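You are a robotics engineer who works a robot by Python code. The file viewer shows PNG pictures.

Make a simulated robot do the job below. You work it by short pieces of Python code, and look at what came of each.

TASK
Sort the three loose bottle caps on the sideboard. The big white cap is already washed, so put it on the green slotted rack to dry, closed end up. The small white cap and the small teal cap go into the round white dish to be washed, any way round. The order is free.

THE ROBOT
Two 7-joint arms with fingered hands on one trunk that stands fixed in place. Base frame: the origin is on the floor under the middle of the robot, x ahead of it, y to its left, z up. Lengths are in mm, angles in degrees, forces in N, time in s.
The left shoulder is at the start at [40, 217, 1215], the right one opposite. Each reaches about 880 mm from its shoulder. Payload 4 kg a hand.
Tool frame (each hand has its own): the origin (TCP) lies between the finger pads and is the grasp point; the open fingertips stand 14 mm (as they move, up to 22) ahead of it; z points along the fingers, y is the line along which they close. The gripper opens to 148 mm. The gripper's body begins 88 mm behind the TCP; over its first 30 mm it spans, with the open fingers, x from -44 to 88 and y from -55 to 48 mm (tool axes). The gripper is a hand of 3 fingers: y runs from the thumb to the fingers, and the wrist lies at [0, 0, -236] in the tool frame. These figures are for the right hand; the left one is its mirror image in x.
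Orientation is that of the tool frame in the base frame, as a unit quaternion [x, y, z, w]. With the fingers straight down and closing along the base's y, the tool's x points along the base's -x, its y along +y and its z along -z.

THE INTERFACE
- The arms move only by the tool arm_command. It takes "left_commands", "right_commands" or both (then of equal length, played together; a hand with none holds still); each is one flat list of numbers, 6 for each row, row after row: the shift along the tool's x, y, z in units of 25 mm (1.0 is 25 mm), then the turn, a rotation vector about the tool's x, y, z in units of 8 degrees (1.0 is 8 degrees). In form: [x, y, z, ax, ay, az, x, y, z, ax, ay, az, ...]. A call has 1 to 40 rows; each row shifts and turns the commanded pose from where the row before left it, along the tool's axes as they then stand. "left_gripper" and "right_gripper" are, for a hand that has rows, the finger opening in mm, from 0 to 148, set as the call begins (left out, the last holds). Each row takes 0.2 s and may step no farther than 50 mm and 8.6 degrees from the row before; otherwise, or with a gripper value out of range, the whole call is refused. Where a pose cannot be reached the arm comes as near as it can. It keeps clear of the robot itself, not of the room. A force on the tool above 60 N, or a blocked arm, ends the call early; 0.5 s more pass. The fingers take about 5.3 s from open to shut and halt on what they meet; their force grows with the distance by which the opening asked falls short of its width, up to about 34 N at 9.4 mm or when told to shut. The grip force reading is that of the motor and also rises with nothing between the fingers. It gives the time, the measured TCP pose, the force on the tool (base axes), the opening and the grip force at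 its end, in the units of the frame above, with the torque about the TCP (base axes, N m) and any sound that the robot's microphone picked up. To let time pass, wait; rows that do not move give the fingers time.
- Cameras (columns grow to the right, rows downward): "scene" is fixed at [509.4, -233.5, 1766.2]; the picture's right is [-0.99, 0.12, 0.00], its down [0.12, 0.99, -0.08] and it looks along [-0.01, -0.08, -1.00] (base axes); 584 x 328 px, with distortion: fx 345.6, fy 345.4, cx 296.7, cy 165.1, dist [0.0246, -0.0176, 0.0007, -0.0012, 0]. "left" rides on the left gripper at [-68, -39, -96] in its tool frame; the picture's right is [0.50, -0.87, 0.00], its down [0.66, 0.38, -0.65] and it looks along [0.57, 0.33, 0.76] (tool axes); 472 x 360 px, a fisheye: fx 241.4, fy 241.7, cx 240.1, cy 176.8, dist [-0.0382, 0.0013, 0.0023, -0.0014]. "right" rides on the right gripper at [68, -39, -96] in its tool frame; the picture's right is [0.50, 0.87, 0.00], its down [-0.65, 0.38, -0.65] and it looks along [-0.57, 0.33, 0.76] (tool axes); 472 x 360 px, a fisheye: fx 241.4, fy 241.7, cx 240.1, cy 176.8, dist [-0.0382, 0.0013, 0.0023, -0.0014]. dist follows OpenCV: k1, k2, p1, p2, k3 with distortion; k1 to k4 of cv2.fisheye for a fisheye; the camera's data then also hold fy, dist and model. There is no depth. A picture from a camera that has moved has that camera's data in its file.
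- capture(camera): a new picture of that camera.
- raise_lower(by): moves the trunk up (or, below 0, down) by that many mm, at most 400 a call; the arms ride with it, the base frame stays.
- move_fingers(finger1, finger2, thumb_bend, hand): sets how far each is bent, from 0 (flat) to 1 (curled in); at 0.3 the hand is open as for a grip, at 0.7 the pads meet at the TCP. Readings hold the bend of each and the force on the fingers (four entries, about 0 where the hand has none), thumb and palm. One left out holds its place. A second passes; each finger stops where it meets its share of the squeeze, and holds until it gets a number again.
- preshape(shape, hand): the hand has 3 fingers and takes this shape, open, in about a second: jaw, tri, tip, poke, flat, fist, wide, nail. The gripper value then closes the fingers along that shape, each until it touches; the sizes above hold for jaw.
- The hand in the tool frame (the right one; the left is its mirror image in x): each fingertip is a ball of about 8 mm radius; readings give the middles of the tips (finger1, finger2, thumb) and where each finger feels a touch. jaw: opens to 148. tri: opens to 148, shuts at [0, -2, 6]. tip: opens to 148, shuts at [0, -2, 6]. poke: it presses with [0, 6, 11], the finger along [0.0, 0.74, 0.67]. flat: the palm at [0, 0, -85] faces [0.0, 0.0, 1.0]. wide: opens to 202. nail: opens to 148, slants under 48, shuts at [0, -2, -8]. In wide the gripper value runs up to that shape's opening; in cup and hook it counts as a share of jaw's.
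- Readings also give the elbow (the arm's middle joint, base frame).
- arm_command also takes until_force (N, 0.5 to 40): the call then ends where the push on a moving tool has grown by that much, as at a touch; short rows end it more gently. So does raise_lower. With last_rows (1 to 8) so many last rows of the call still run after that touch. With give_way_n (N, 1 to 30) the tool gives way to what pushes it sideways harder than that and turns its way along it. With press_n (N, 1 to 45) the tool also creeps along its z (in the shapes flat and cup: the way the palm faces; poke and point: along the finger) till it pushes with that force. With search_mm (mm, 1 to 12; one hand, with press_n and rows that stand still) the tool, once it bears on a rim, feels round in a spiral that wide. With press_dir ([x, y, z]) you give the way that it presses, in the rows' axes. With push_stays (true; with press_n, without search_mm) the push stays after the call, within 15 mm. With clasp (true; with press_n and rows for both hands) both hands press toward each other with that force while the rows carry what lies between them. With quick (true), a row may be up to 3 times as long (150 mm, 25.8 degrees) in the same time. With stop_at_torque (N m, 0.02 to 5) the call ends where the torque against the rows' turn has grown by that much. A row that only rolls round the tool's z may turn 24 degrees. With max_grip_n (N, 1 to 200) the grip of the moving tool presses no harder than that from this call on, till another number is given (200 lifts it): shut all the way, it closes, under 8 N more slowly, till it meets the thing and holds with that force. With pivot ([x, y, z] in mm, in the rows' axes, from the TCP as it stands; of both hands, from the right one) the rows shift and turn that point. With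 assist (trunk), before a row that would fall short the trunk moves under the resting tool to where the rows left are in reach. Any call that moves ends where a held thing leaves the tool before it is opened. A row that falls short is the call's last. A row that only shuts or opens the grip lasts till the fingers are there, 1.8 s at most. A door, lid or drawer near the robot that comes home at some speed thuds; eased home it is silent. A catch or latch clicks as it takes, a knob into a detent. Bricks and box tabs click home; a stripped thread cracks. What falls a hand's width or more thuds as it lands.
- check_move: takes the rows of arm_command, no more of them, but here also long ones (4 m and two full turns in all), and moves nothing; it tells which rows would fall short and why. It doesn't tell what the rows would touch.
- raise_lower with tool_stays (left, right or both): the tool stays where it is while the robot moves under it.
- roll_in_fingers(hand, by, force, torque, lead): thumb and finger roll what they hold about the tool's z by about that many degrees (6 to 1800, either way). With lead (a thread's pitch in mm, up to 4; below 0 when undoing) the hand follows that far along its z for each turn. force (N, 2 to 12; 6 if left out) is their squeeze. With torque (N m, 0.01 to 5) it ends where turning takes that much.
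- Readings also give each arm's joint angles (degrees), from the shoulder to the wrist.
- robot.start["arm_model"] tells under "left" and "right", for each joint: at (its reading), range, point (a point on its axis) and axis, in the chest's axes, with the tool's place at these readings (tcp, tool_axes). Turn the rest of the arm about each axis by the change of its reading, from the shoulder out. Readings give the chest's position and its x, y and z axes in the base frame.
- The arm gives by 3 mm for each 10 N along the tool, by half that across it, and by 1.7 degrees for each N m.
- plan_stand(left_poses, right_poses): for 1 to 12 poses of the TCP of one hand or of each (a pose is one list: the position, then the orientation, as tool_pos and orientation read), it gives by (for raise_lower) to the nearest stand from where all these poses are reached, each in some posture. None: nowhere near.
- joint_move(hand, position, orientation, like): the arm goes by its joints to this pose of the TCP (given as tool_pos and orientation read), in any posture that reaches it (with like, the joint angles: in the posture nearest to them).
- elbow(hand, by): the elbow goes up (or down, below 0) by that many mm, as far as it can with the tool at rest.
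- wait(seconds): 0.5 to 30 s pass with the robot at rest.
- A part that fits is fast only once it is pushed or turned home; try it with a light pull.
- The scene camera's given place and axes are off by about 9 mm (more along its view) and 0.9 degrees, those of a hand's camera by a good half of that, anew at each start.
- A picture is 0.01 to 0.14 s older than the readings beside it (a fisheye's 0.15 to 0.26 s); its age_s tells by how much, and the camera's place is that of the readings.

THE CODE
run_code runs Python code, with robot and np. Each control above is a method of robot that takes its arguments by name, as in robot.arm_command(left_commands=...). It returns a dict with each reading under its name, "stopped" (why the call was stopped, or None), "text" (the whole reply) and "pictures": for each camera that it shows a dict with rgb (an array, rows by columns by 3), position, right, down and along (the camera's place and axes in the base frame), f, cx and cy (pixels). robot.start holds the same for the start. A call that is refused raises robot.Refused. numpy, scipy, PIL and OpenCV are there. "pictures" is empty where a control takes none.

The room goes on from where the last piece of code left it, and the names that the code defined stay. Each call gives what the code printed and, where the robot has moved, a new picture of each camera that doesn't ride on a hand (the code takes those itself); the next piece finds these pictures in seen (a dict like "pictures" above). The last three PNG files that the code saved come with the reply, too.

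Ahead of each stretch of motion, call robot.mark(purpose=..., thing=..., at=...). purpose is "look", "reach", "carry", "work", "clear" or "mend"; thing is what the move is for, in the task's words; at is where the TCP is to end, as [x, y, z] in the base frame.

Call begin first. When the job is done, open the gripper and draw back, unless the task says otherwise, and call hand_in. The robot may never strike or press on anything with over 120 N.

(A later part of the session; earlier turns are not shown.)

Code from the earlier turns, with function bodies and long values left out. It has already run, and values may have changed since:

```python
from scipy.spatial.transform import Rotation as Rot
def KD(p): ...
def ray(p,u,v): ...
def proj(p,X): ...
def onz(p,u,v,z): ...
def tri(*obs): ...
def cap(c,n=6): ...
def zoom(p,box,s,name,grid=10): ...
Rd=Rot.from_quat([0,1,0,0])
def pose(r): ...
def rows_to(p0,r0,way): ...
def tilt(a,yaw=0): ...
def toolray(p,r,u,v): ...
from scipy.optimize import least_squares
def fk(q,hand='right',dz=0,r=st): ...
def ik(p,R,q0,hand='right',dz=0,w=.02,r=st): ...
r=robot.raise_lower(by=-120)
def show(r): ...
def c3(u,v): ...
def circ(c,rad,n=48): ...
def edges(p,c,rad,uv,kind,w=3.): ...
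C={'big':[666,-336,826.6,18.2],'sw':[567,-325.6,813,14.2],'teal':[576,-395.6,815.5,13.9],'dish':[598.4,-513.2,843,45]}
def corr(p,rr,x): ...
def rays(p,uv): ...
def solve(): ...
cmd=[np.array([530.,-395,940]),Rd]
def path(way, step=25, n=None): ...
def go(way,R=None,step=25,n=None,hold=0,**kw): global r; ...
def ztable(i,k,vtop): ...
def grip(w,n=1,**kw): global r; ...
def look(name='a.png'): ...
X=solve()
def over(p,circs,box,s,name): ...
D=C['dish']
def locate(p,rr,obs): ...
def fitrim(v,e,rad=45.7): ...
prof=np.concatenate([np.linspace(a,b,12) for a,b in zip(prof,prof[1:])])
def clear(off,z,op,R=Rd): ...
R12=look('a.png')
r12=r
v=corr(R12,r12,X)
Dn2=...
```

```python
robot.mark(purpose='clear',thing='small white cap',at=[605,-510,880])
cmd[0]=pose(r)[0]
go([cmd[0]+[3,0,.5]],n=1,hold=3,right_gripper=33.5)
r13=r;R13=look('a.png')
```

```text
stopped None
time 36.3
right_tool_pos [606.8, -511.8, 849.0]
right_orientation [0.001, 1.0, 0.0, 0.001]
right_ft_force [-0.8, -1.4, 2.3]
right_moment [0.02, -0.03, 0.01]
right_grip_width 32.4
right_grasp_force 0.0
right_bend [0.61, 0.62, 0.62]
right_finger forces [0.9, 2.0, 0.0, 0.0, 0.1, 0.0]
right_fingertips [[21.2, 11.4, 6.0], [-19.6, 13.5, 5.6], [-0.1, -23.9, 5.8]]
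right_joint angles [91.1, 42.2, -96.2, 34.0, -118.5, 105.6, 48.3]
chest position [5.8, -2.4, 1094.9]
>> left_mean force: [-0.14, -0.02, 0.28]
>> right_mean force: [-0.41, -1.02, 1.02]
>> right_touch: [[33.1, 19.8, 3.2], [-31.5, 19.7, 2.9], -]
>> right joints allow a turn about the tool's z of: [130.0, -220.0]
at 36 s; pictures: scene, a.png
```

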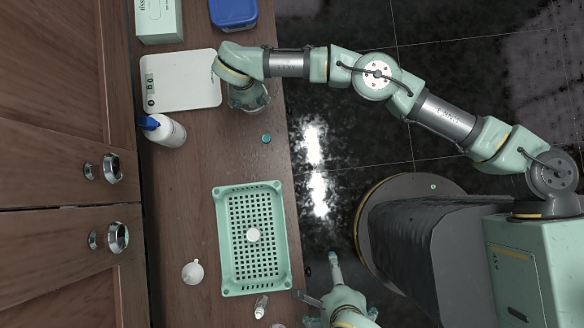

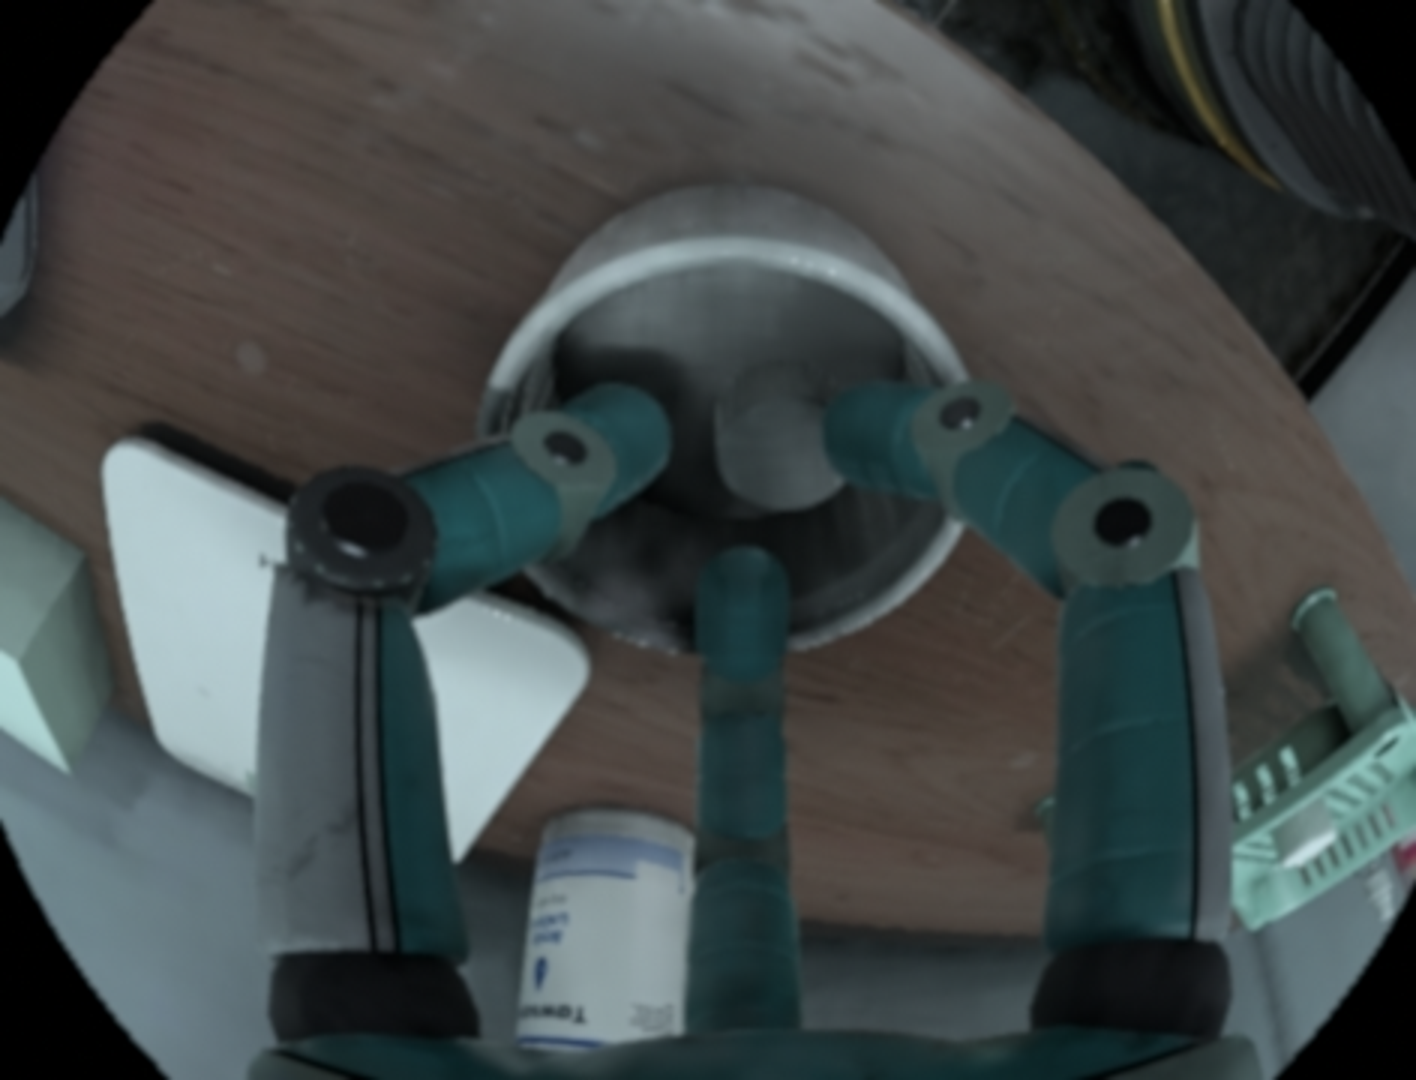

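```python
cmd[0]=pose(r)[0]
robot.mark(purpose='reach',thing='small teal cap',at=[581,-401,818])
go([[606,-512,875],[597,-475,884],[583,-412,872],[581,-401.5,852]],step=18,hold=1)
r14=r;R14=look('a.png');S14=cap('scene');zoom(S14,(225,70,285,150),12,'b.png')
v=corr(R14,r14,X);uv=proj(v,C['teal'][:3])[0];e=edges(v,C['teal'][:3],12.8,None,'teal',5);print(uv,e.mean(0),onz(v,*e.mean(0),819.3))
over(v,[(C['teal'][:3],12.8,'red')],(200,90,300,170),8,'c.png')
```

```text
stopped None
time 39.4
right_tool_pos [582.5, -400.9, 853.1]
right_orientation [0.001, 1.0, -0.001, 0.0]
right_ft_force [0.2, -0.8, 0.6]
right_moment [-0.03, 0.03, 0.02]
right_grip_width 33.5
right_grasp_force 0.0
right_bend [0.61, 0.61, 0.61]
right_finger forces [0.0, 0.1, 0.0, 0.0, 0.1, 0.0]
right_fingertips [[21.7, 12.9, 4.4], [-21.8, 12.7, 5.8], [-0.2, -24.1, 5.9]]
right_joint angles [91.5, 48.3, -93.7, 68.9, -122.1, 106.3, 76.9]
chest position [6.0, -2.2, 1094.9]
>> right joints allow a turn about the tool's z of: [110.0, -250.0]
[247.92512871 135.60206104] [248.48715954 135.4446327 ] [ 580.82983587 -401.26684434  819.3       ]
at 39 s; pictures: scene, a.png, b.png, c.png
```

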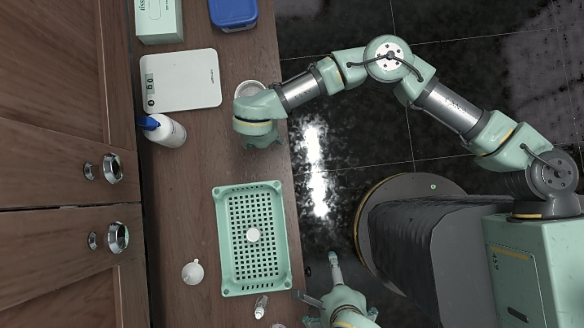

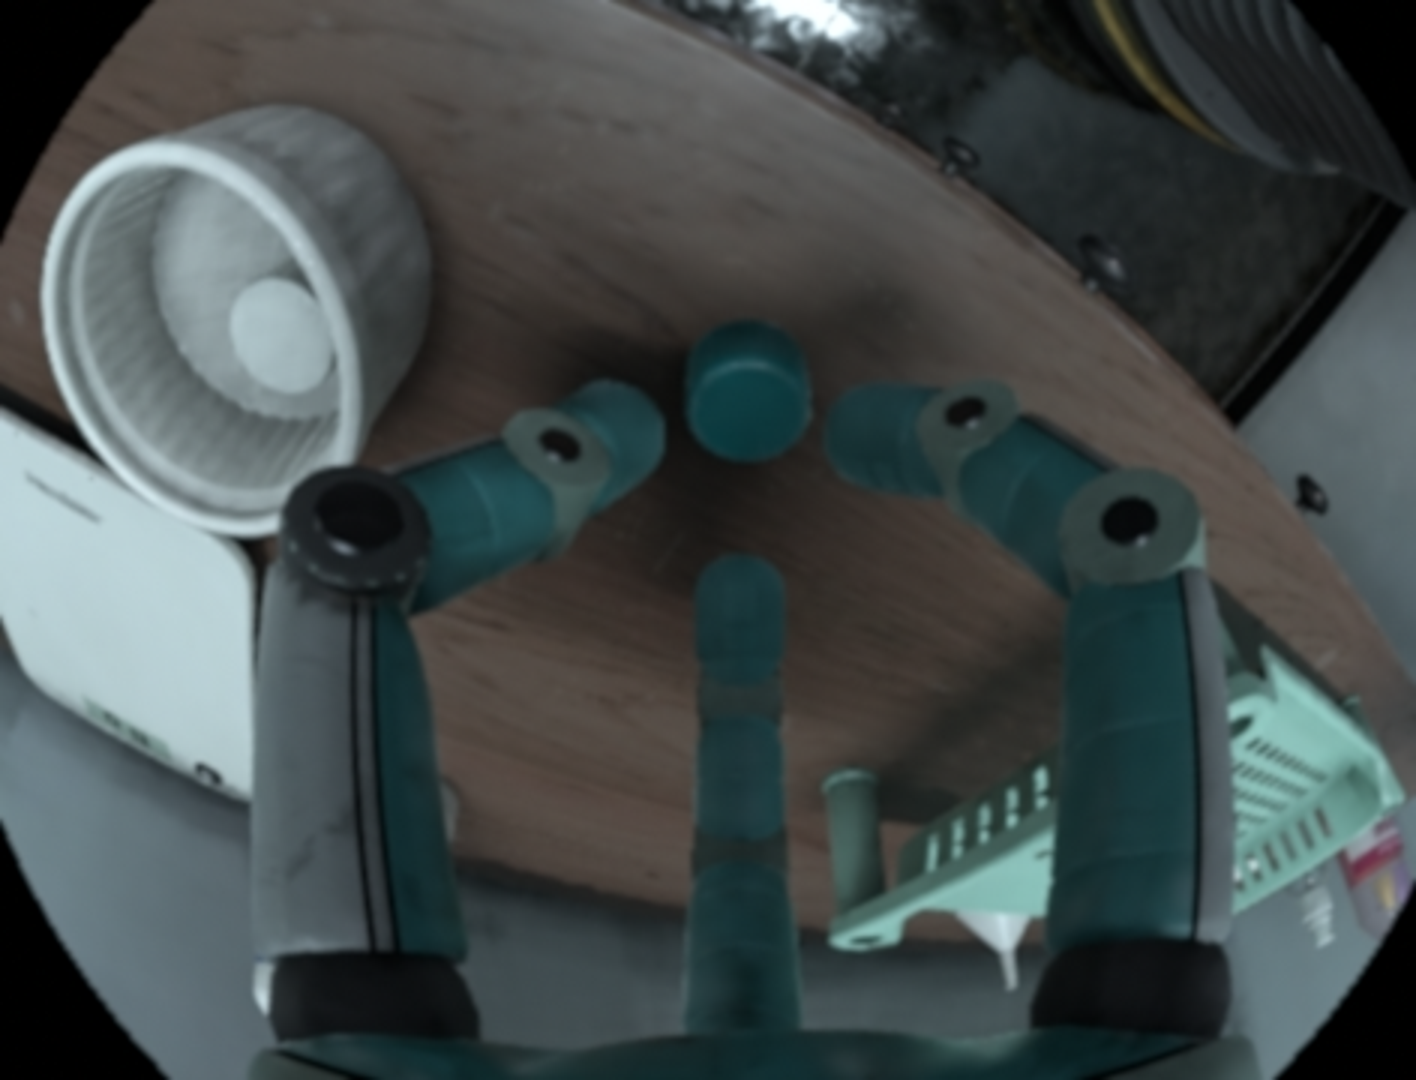

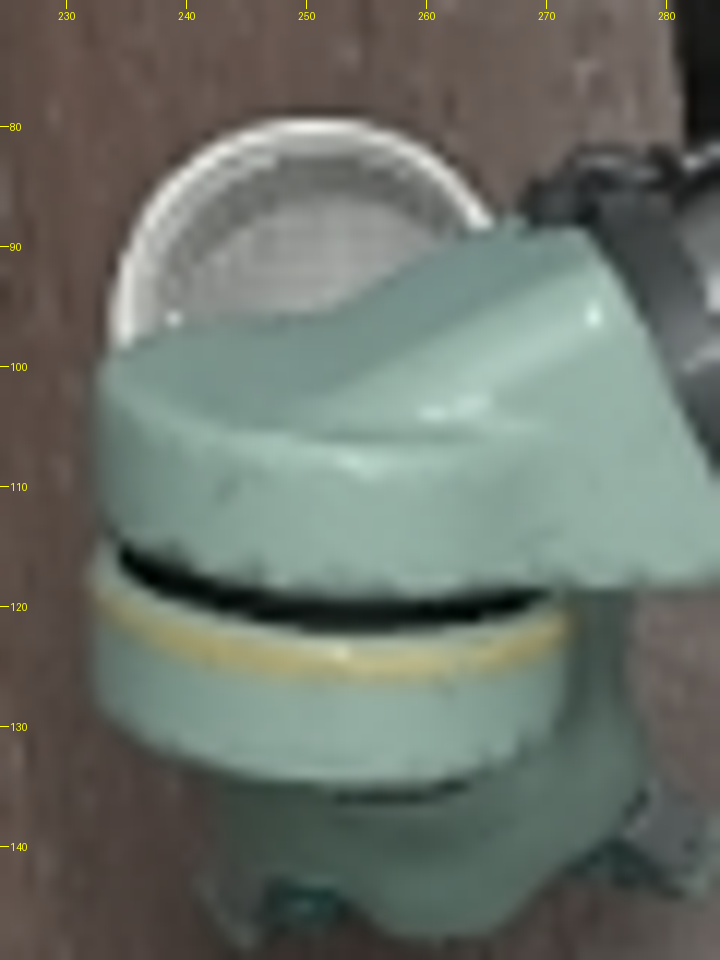

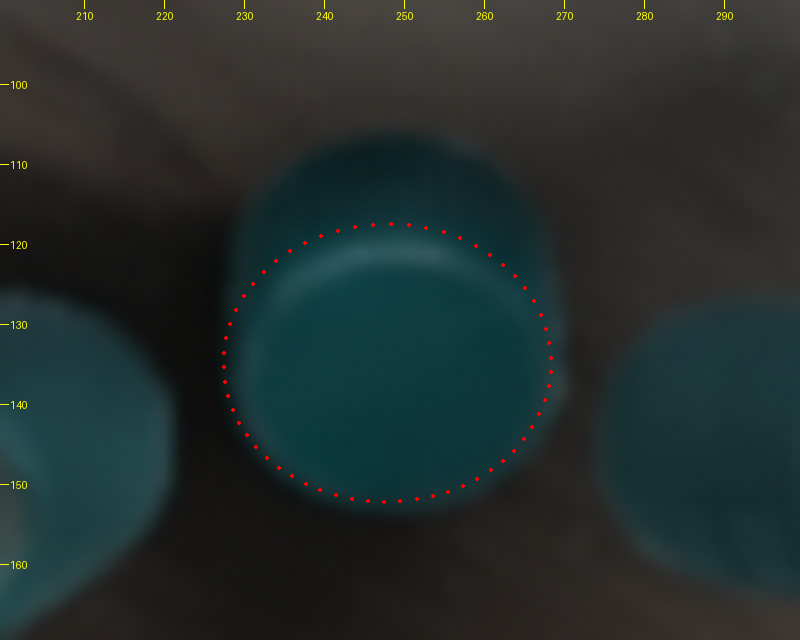

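```python
Dn3=fitrim(v,np.array([c3(*a) for a in [(42,300),(70,188),(160,138),(260,180),(330,270),(364,400),(352,463),(240,537),(150,500),(75,415)]]))
print('white in dish',[onz(v,*c3(281,336),z).round(1) for z in (819,822,825)],[onz(corr(R13,r13,X),*c3(782,457),z).round(1) for z in (819,822,825)])
cmd[0]=pose(r)[0]
go([[581.2,-401.2,818]],n=5,hold=1,right_gripper=40)
if r['stopped'] is None and max(r['right_finger forces'])<1:
    grip(0,max_grip_n=6)
r15=r;R15=look('a.png')
```

```text
[ 608.3 -514.9  847.4] [-0.4  0.4  0.3 -0.1 -0.1 -0.  -0.4  0.7  0.  -0.4]
white in dish [array([ 613.8, -503.1,  819. ]), array([ 611.5, -501.8,  822. ]), array([ 609.2, -500.4,  825. ])] [array([ 611.9, -499.2,  819. ]), array([ 610.2, -500.5,  822. ]), array([ 608.5, -501.7,  825. ])]
stopped None
time 40.8
right_tool_pos [579.4, -402.2, 817.1]
right_orientation [0.001, 1.0, -0.001, 0.0]
right_ft_force [0.4, -0.1, 0.2]
right_moment [0.01, -0.02, -0.02]
right_grip_width 39.3
right_grasp_force 0.0
right_bend [0.6, 0.59, 0.59]
right_finger forces [0.1, 0.0, 0.0, 0.1, 0.0, 0.1]
right_fingertips [[23.6, 13.6, 6.2], [-23.8, 13.4, 5.5], [-0.5, -28.0, 5.9]]
right_joint angles [87.3, 48.5, -92.6, 69.1, -122.1, 102.1, 79.1]
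chest position [6.0, -2.2, 1094.9]
>> right joints allow a turn about the tool's z of: [110.0, -250.0]
stopped None
time 42.0
right_tool_pos [579.4, -402.2, 816.9]
right_orientation [0.001, 1.0, -0.001, 0.0]
right_ft_force [-0.5, -0.3, -0.8]
right_moment [-0.01, 0.03, 0.0]
right_grip_width 23.0
right_grasp_force 6.3
right_bend [0.63, 0.64, 0.64]
right_finger forces [5.5, 5.4, 0.0, 0.1, 4.8, 0.0]
right_fingertips [[17.8, 8.9, 6.0], [-15.9, 8.7, 5.8], [-0.1, -18.7, 7.1]]
right_joint angles [87.3, 48.5, -92.6, 69.2, -122.1, 102.1, 79.1]
chest position [6.1, -2.2, 1094.9]
>> left_mean force: [-0.06, -0.24, -0.04]
>> right_mean force: [-0.1, -0.13, -0.05]
>> right_touch: [[13.2, 8.4, 6.0], [-11.4, 6.7, 5.9], [1.2, -12.7, 5.2]]
>> right joints allow a turn about the tool's z of: [110.0, -250.0]
at 42 s; pictures: scene, a.png
```

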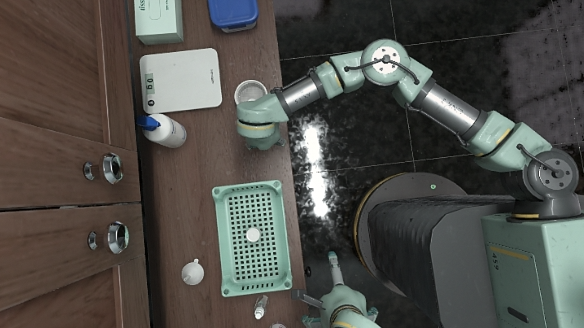

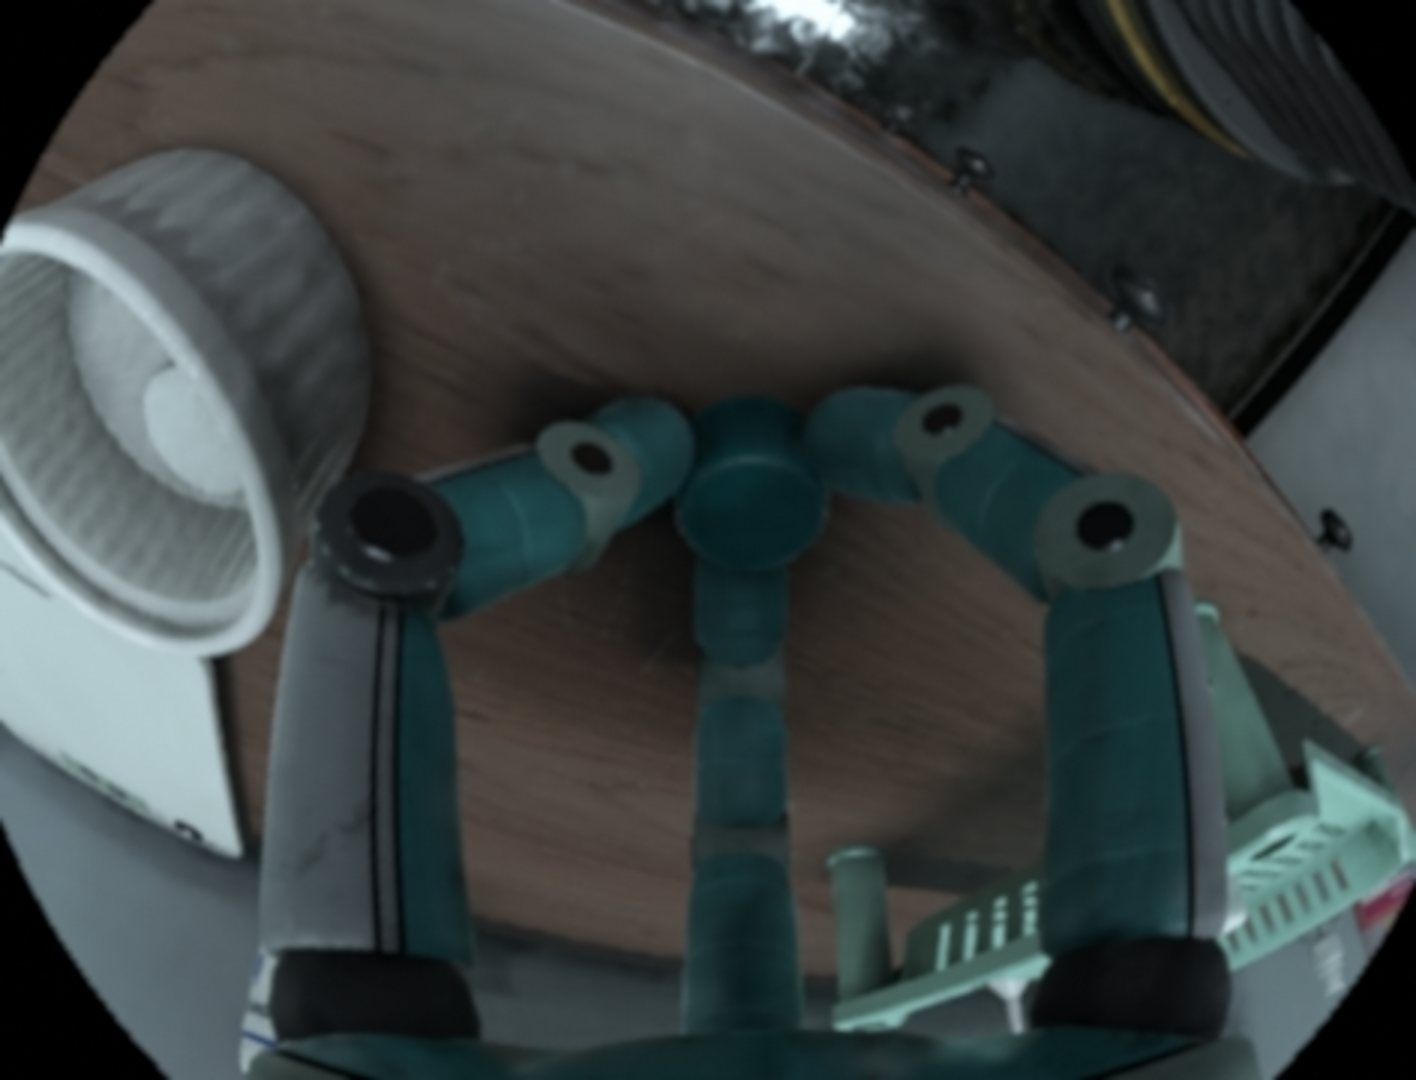

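```python
robot.mark(purpose='carry',thing='small teal cap',at=[604,-530,859])
cmd[0]=pose(r)[0]
go([[581,-405,852],[590,-450,880],[602,-515,880],[604.3,-529,870],[604.3,-529.7,859]],R=Rot.from_euler('z',45,degrees=True)*Rd,n=14,hold=2)
r16=r;R16=look('a.png');v=corr(R16,r16,X)
over(v,[(Dn3,45.7,'red'),([609.5,-501,824],14.5,'blue'),([*pose(r)[0][:2],824],13,'yellow')],(140,70,350,250),6,'b.png')
```

```text
stopped None
time 45.5
right_tool_pos [608.4, -531.8, 858.5]
right_orientation [-0.382, 0.924, 0.002, -0.001]
right_ft_force [0.3, 0.7, 0.7]
right_moment [0.0, 0.03, 0.01]
right_grip_width 22.9
right_grasp_force 6.2
right_bend [0.63, 0.64, 0.64]
right_finger forces [5.9, 5.8, 0.1, 0.0, 4.6, 0.1]
right_fingertips [[18.1, 11.2, 5.6], [-15.9, 8.7, 5.8], [-0.6, -18.2, 4.2]]
right_joint angles [92.0, 36.0, -102.1, 16.4, -113.2, 107.2, -8.9]
chest position [6.2, -2.3, 1094.9]
>> left_mean force: [0.08, -0.12, 0.16]
>> right_mean force: [-0.09, -0.06, -0.27]
>> right_touch: [[13.3, 8.0, 5.6], [-11.3, 6.5, 6.9], [1.0, -12.0, 5.4]]
>> right joints allow a turn about the tool's z of: [180.0, -160.0]
at 45 s; pictures: scene, a.png, b.png
```

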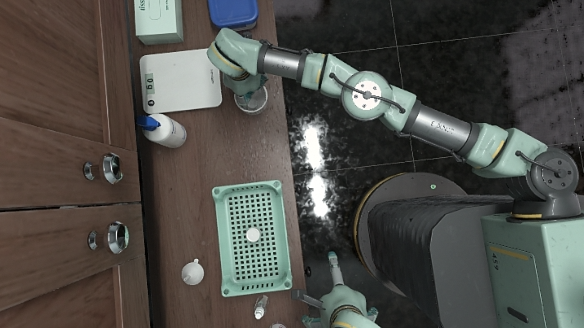

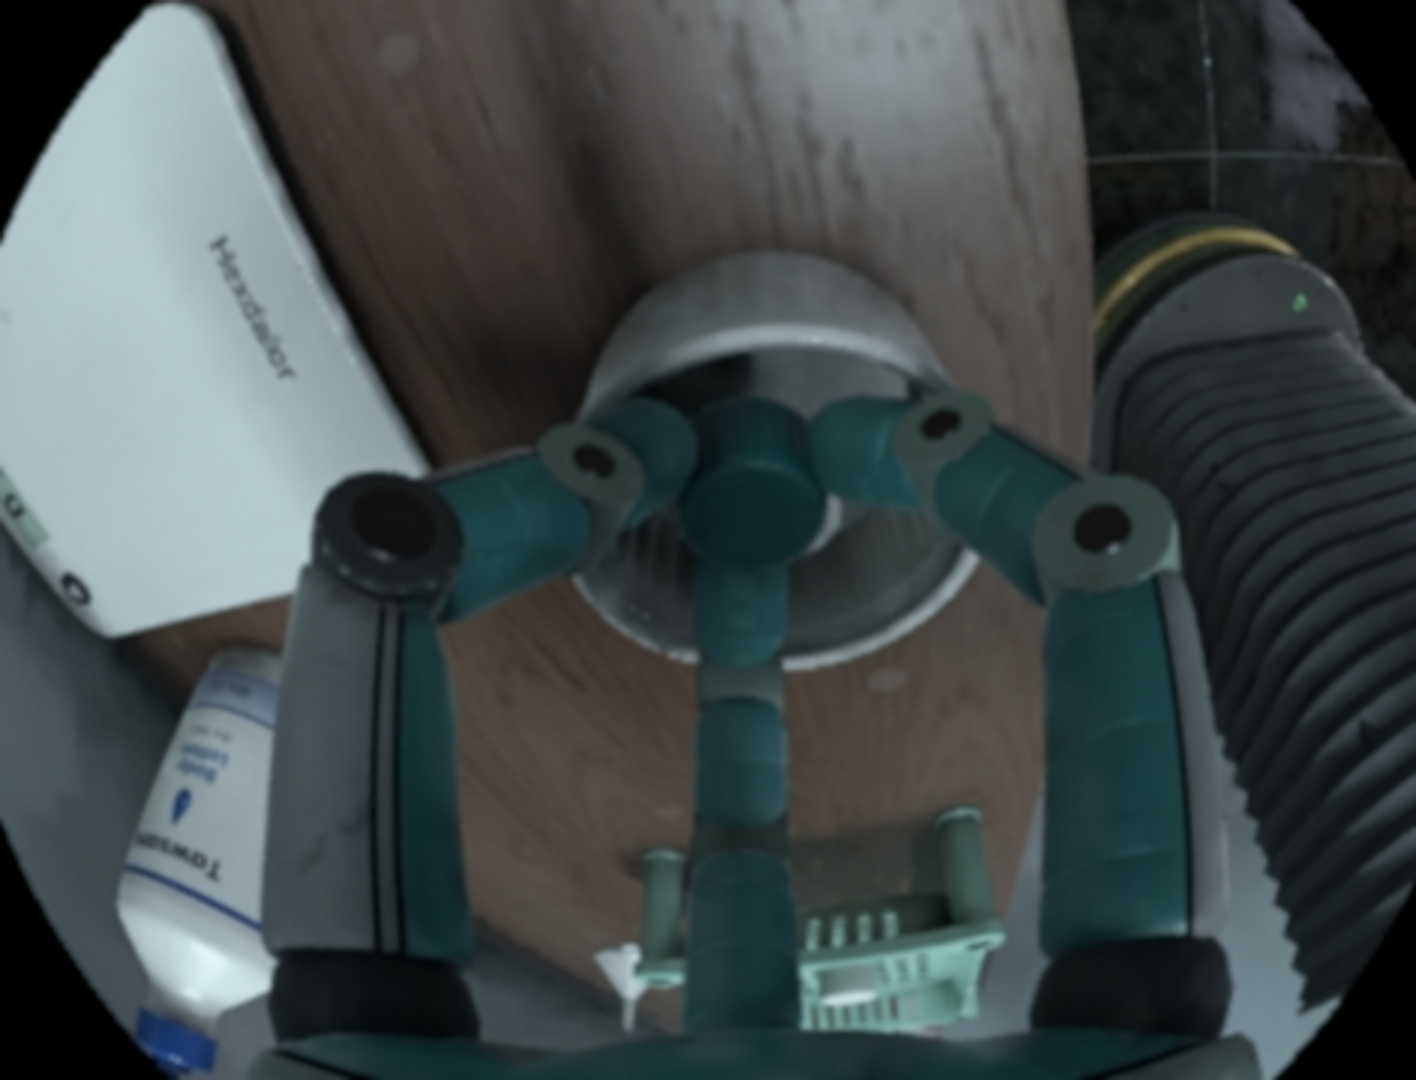

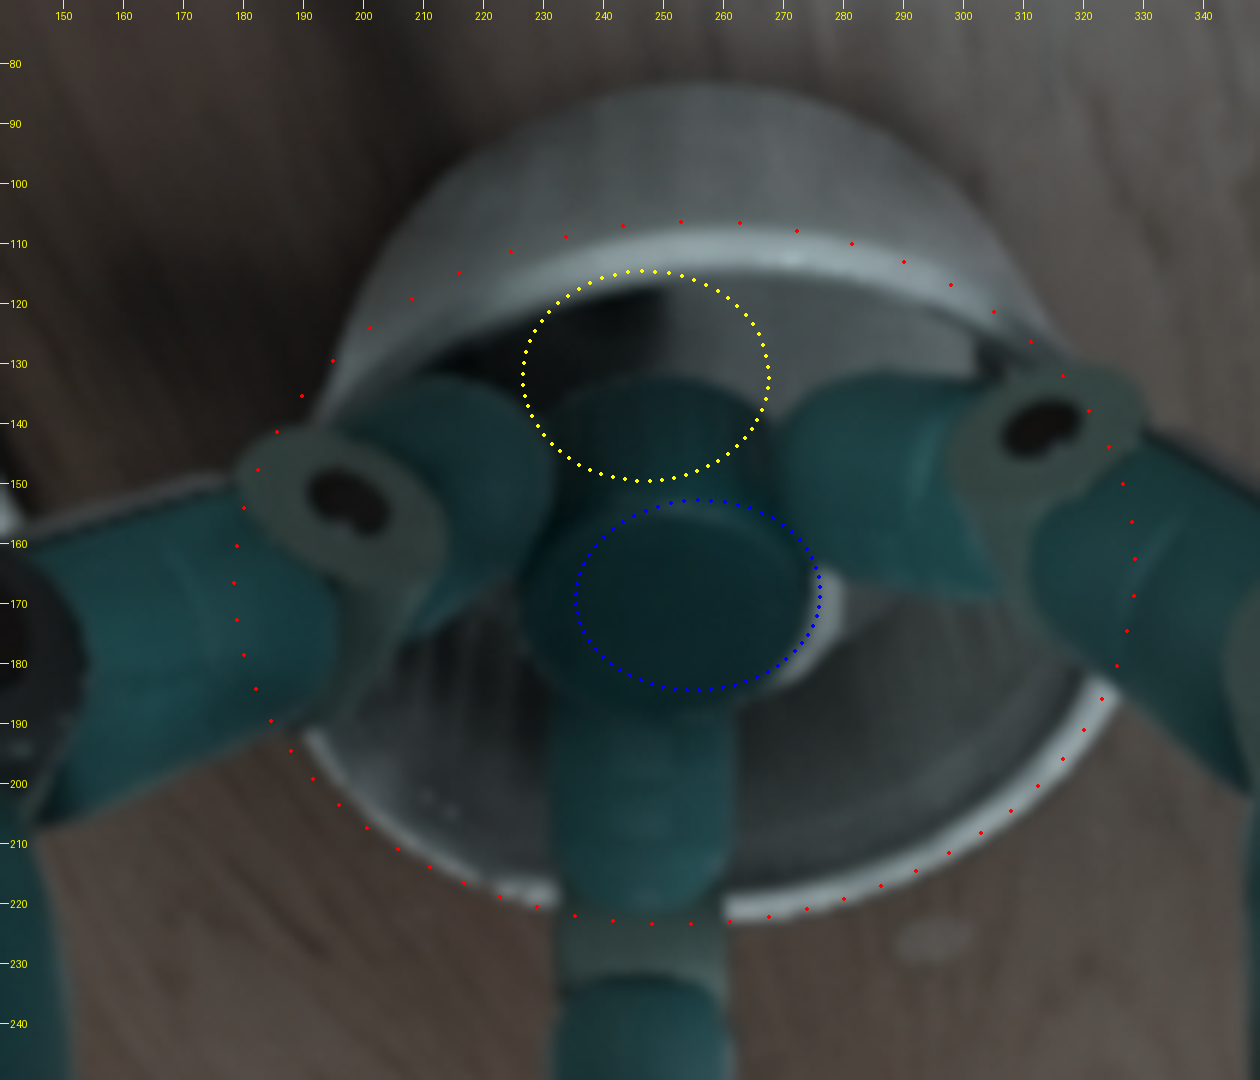

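```python
robot.mark(purpose='clear',thing='small teal cap',at=[490,-470,965])
grip(31,n=3)
R17=look('a.png')
if r['right_grasp_force']<1:
    cmd[0]=pose(r)[0]
    go([[604,-528,895],[560,-505,945],[490,-470,965]],n=10,hold=1,right_gripper=31)
    grip(70)
    r18=r;R18=look('b.png');S18=cap('scene');zoom(S18,(195,65,315,305),5,'c.png')
```

```text
stopped None
time 47.0
right_tool_pos [608.2, -531.5, 858.9]
right_orientation [-0.381, 0.925, 0.0, 0.0]
right_ft_force [-1.2, 1.4, 0.9]
right_moment [-0.01, -0.01, -0.02]
right_grip_width 29.4
right_grasp_force 0.0
right_bend [0.62, 0.62, 0.62]
right_finger forces [0.0, 0.0, 0.0, 0.1, 1.7, 0.0]
right_fingertips [[20.6, 11.8, 5.9], [-20.7, 11.8, 5.6], [-0.2, -21.4, 5.7]]
right_joint angles [92.1, 36.0, -102.1, 16.5, -113.2, 107.2, -8.8]
chest position [6.0, -2.0, 1094.9]
>> left_mean force: [0.0, -0.04, 0.16]
>> right_mean force: [-0.17, 0.51, 0.29]
>> right_touch: [-, -, [5.0, -23.6, 13.3]]
>> right joints allow a turn about the tool's z of: [180.0, -160.0]
stopped None
time 49.5
right_tool_pos [486.9, -468.3, 964.3]
right_orientation [-0.38, 0.925, -0.001, 0.0]
right_ft_force [-1.1, -0.3, -0.2]
right_moment [0.04, 0.01, 0.01]
right_grip_width 30.9
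right_grasp_force 0.1
right_bend [0.61, 0.61, 0.61]
right_finger forces [0.0, 0.0, 0.0, 0.0, 0.1, 0.0]
right_fingertips [[20.6, 11.8, 5.9], [-20.7, 11.8, 5.6], [-0.1, -24.0, 6.6]]
right_joint angles [113.2, 64.1, -104.1, 84.7, -122.2, 120.6, 23.9]
chest position [5.8, -2.5, 1094.7]
>> right joints allow a turn about the tool's z of: [170.0, -200.0]
stopped None
time 50.5
right_tool_pos [486.9, -468.2, 964.2]
right_orientation [-0.381, 0.925, 0.001, 0.0]
right_ft_force [-0.8, 0.2, 0.3]
right_moment [-0.01, -0.03, -0.01]
right_grip_width 69.0
right_grasp_force 0.0
right_bend [0.51, 0.51, 0.51]
right_finger forces [0.0, 0.0, 0.0, 0.0, 0.0, 0.0]
right_fingertips [[37.2, 20.9, 5.8], [-37.3, 20.9, 6.1], [0.4, -42.7, 6.7]]
right_joint angles [113.2, 64.1, -104.1, 84.6, -122.1, 120.6, 23.8]
chest position [6.0, -2.5, 1094.7]
>> left_mean force: [-0.36, 0.02, 0.1]
>> right_mean force: [-0.24, 0.09, -0.12]
>> right joints allow a turn about the tool's z of: [170.0, -200.0]
at 51 s; pictures: scene, a.png, b.png, c.png
```

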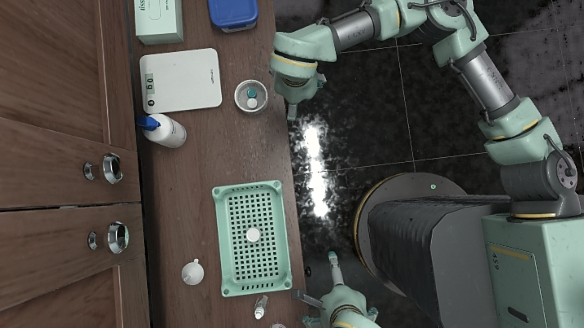

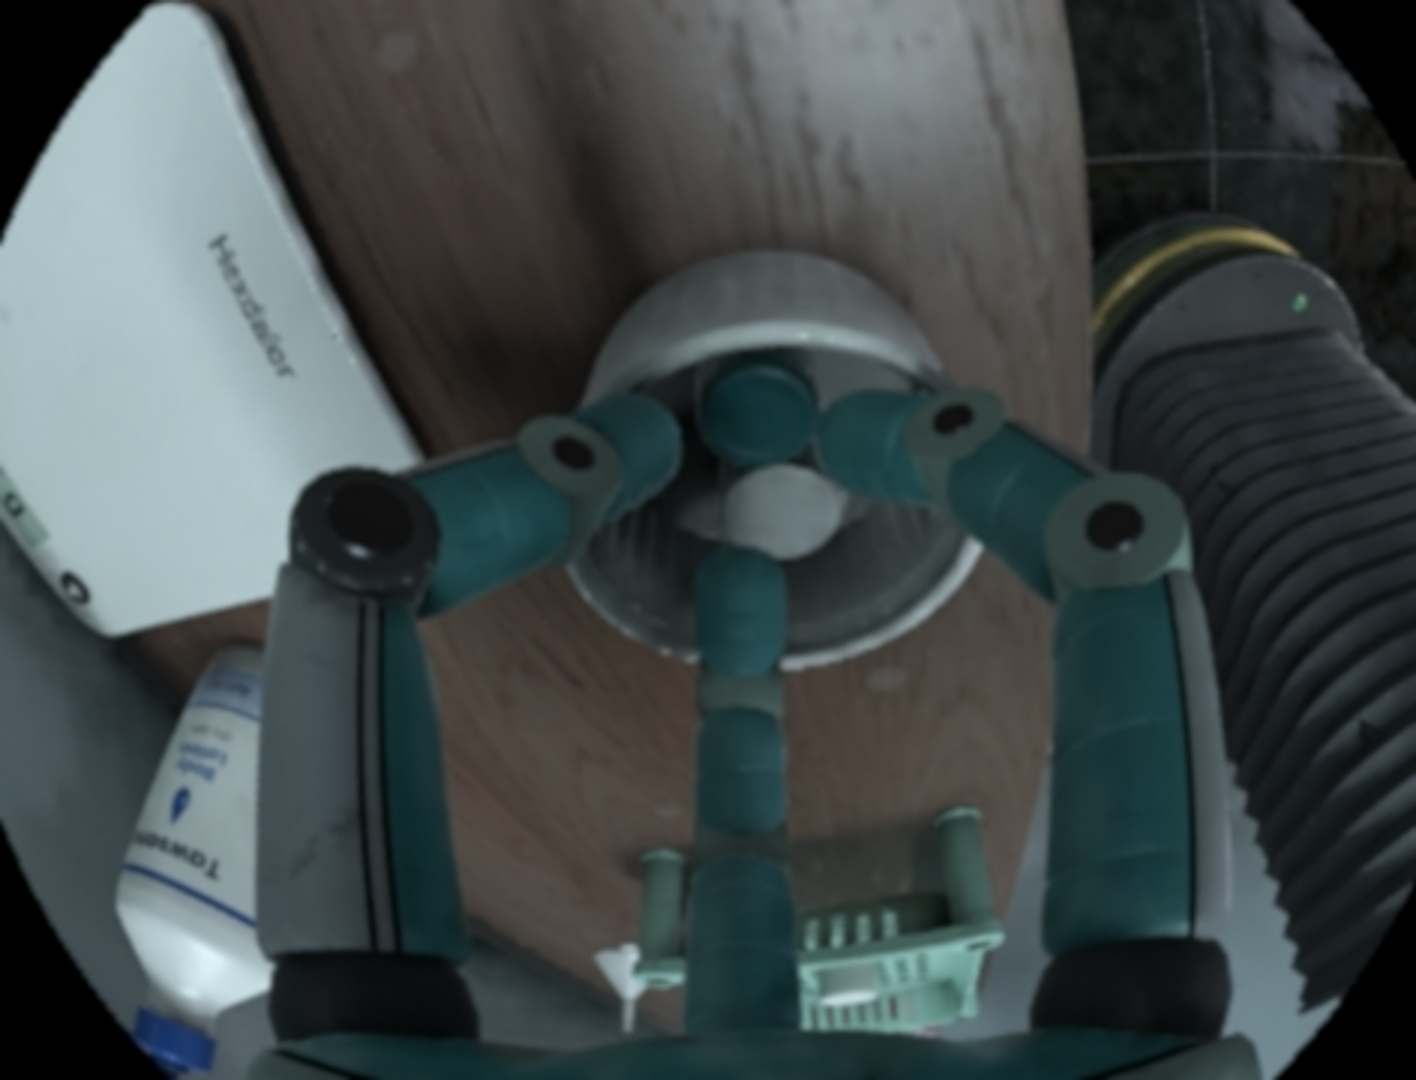

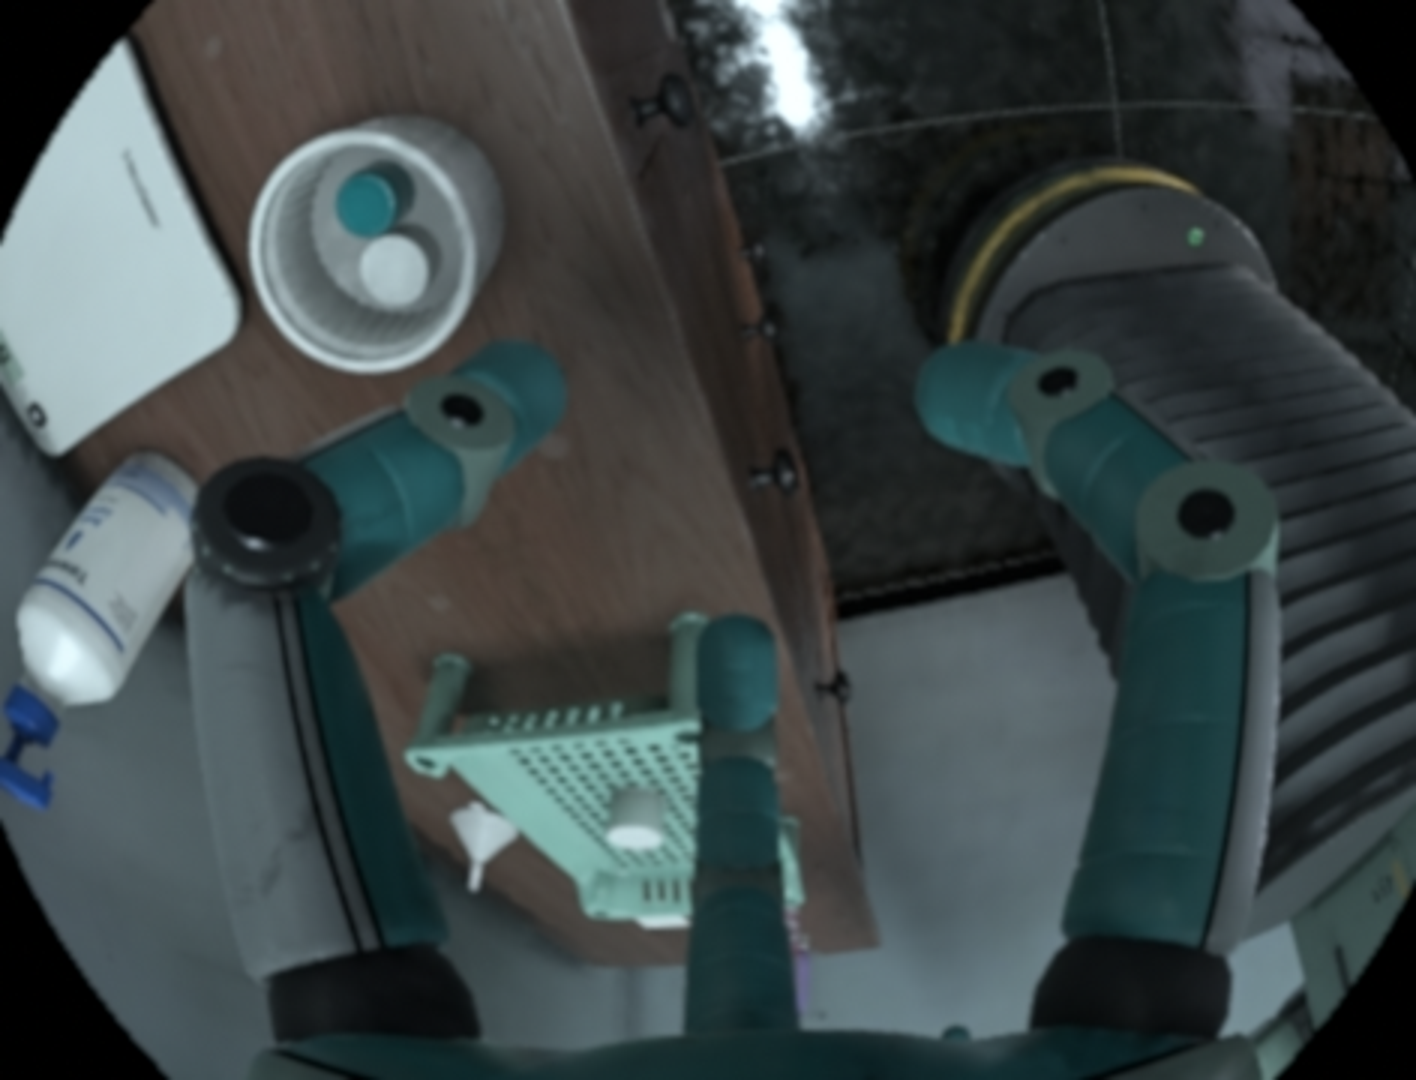

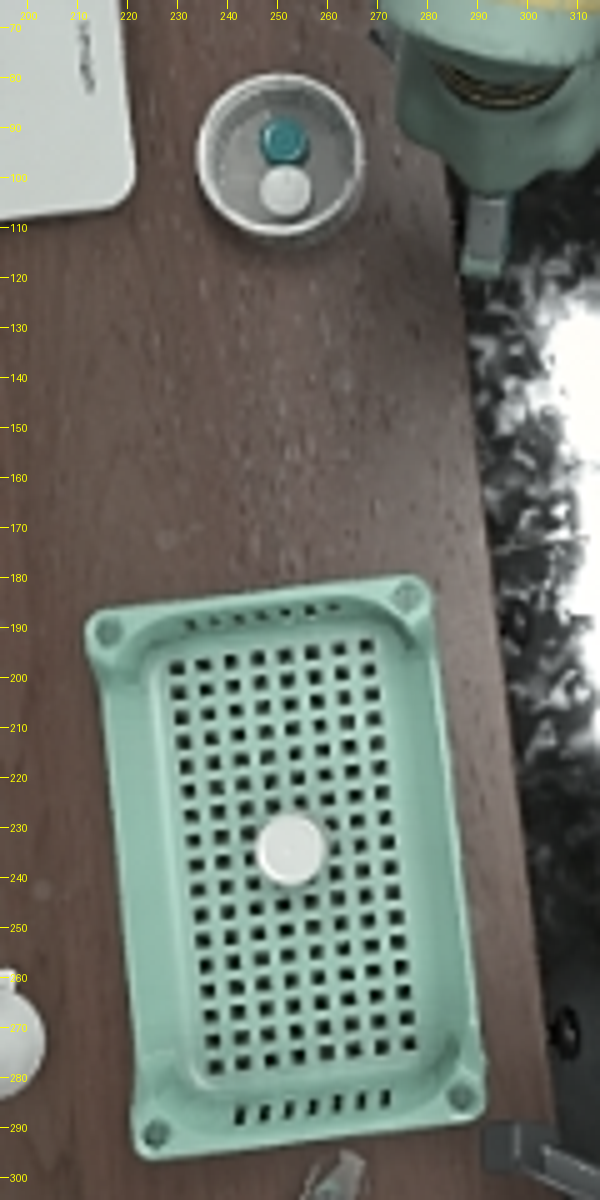

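Request:
hand_in()

```text
Handed in.
```

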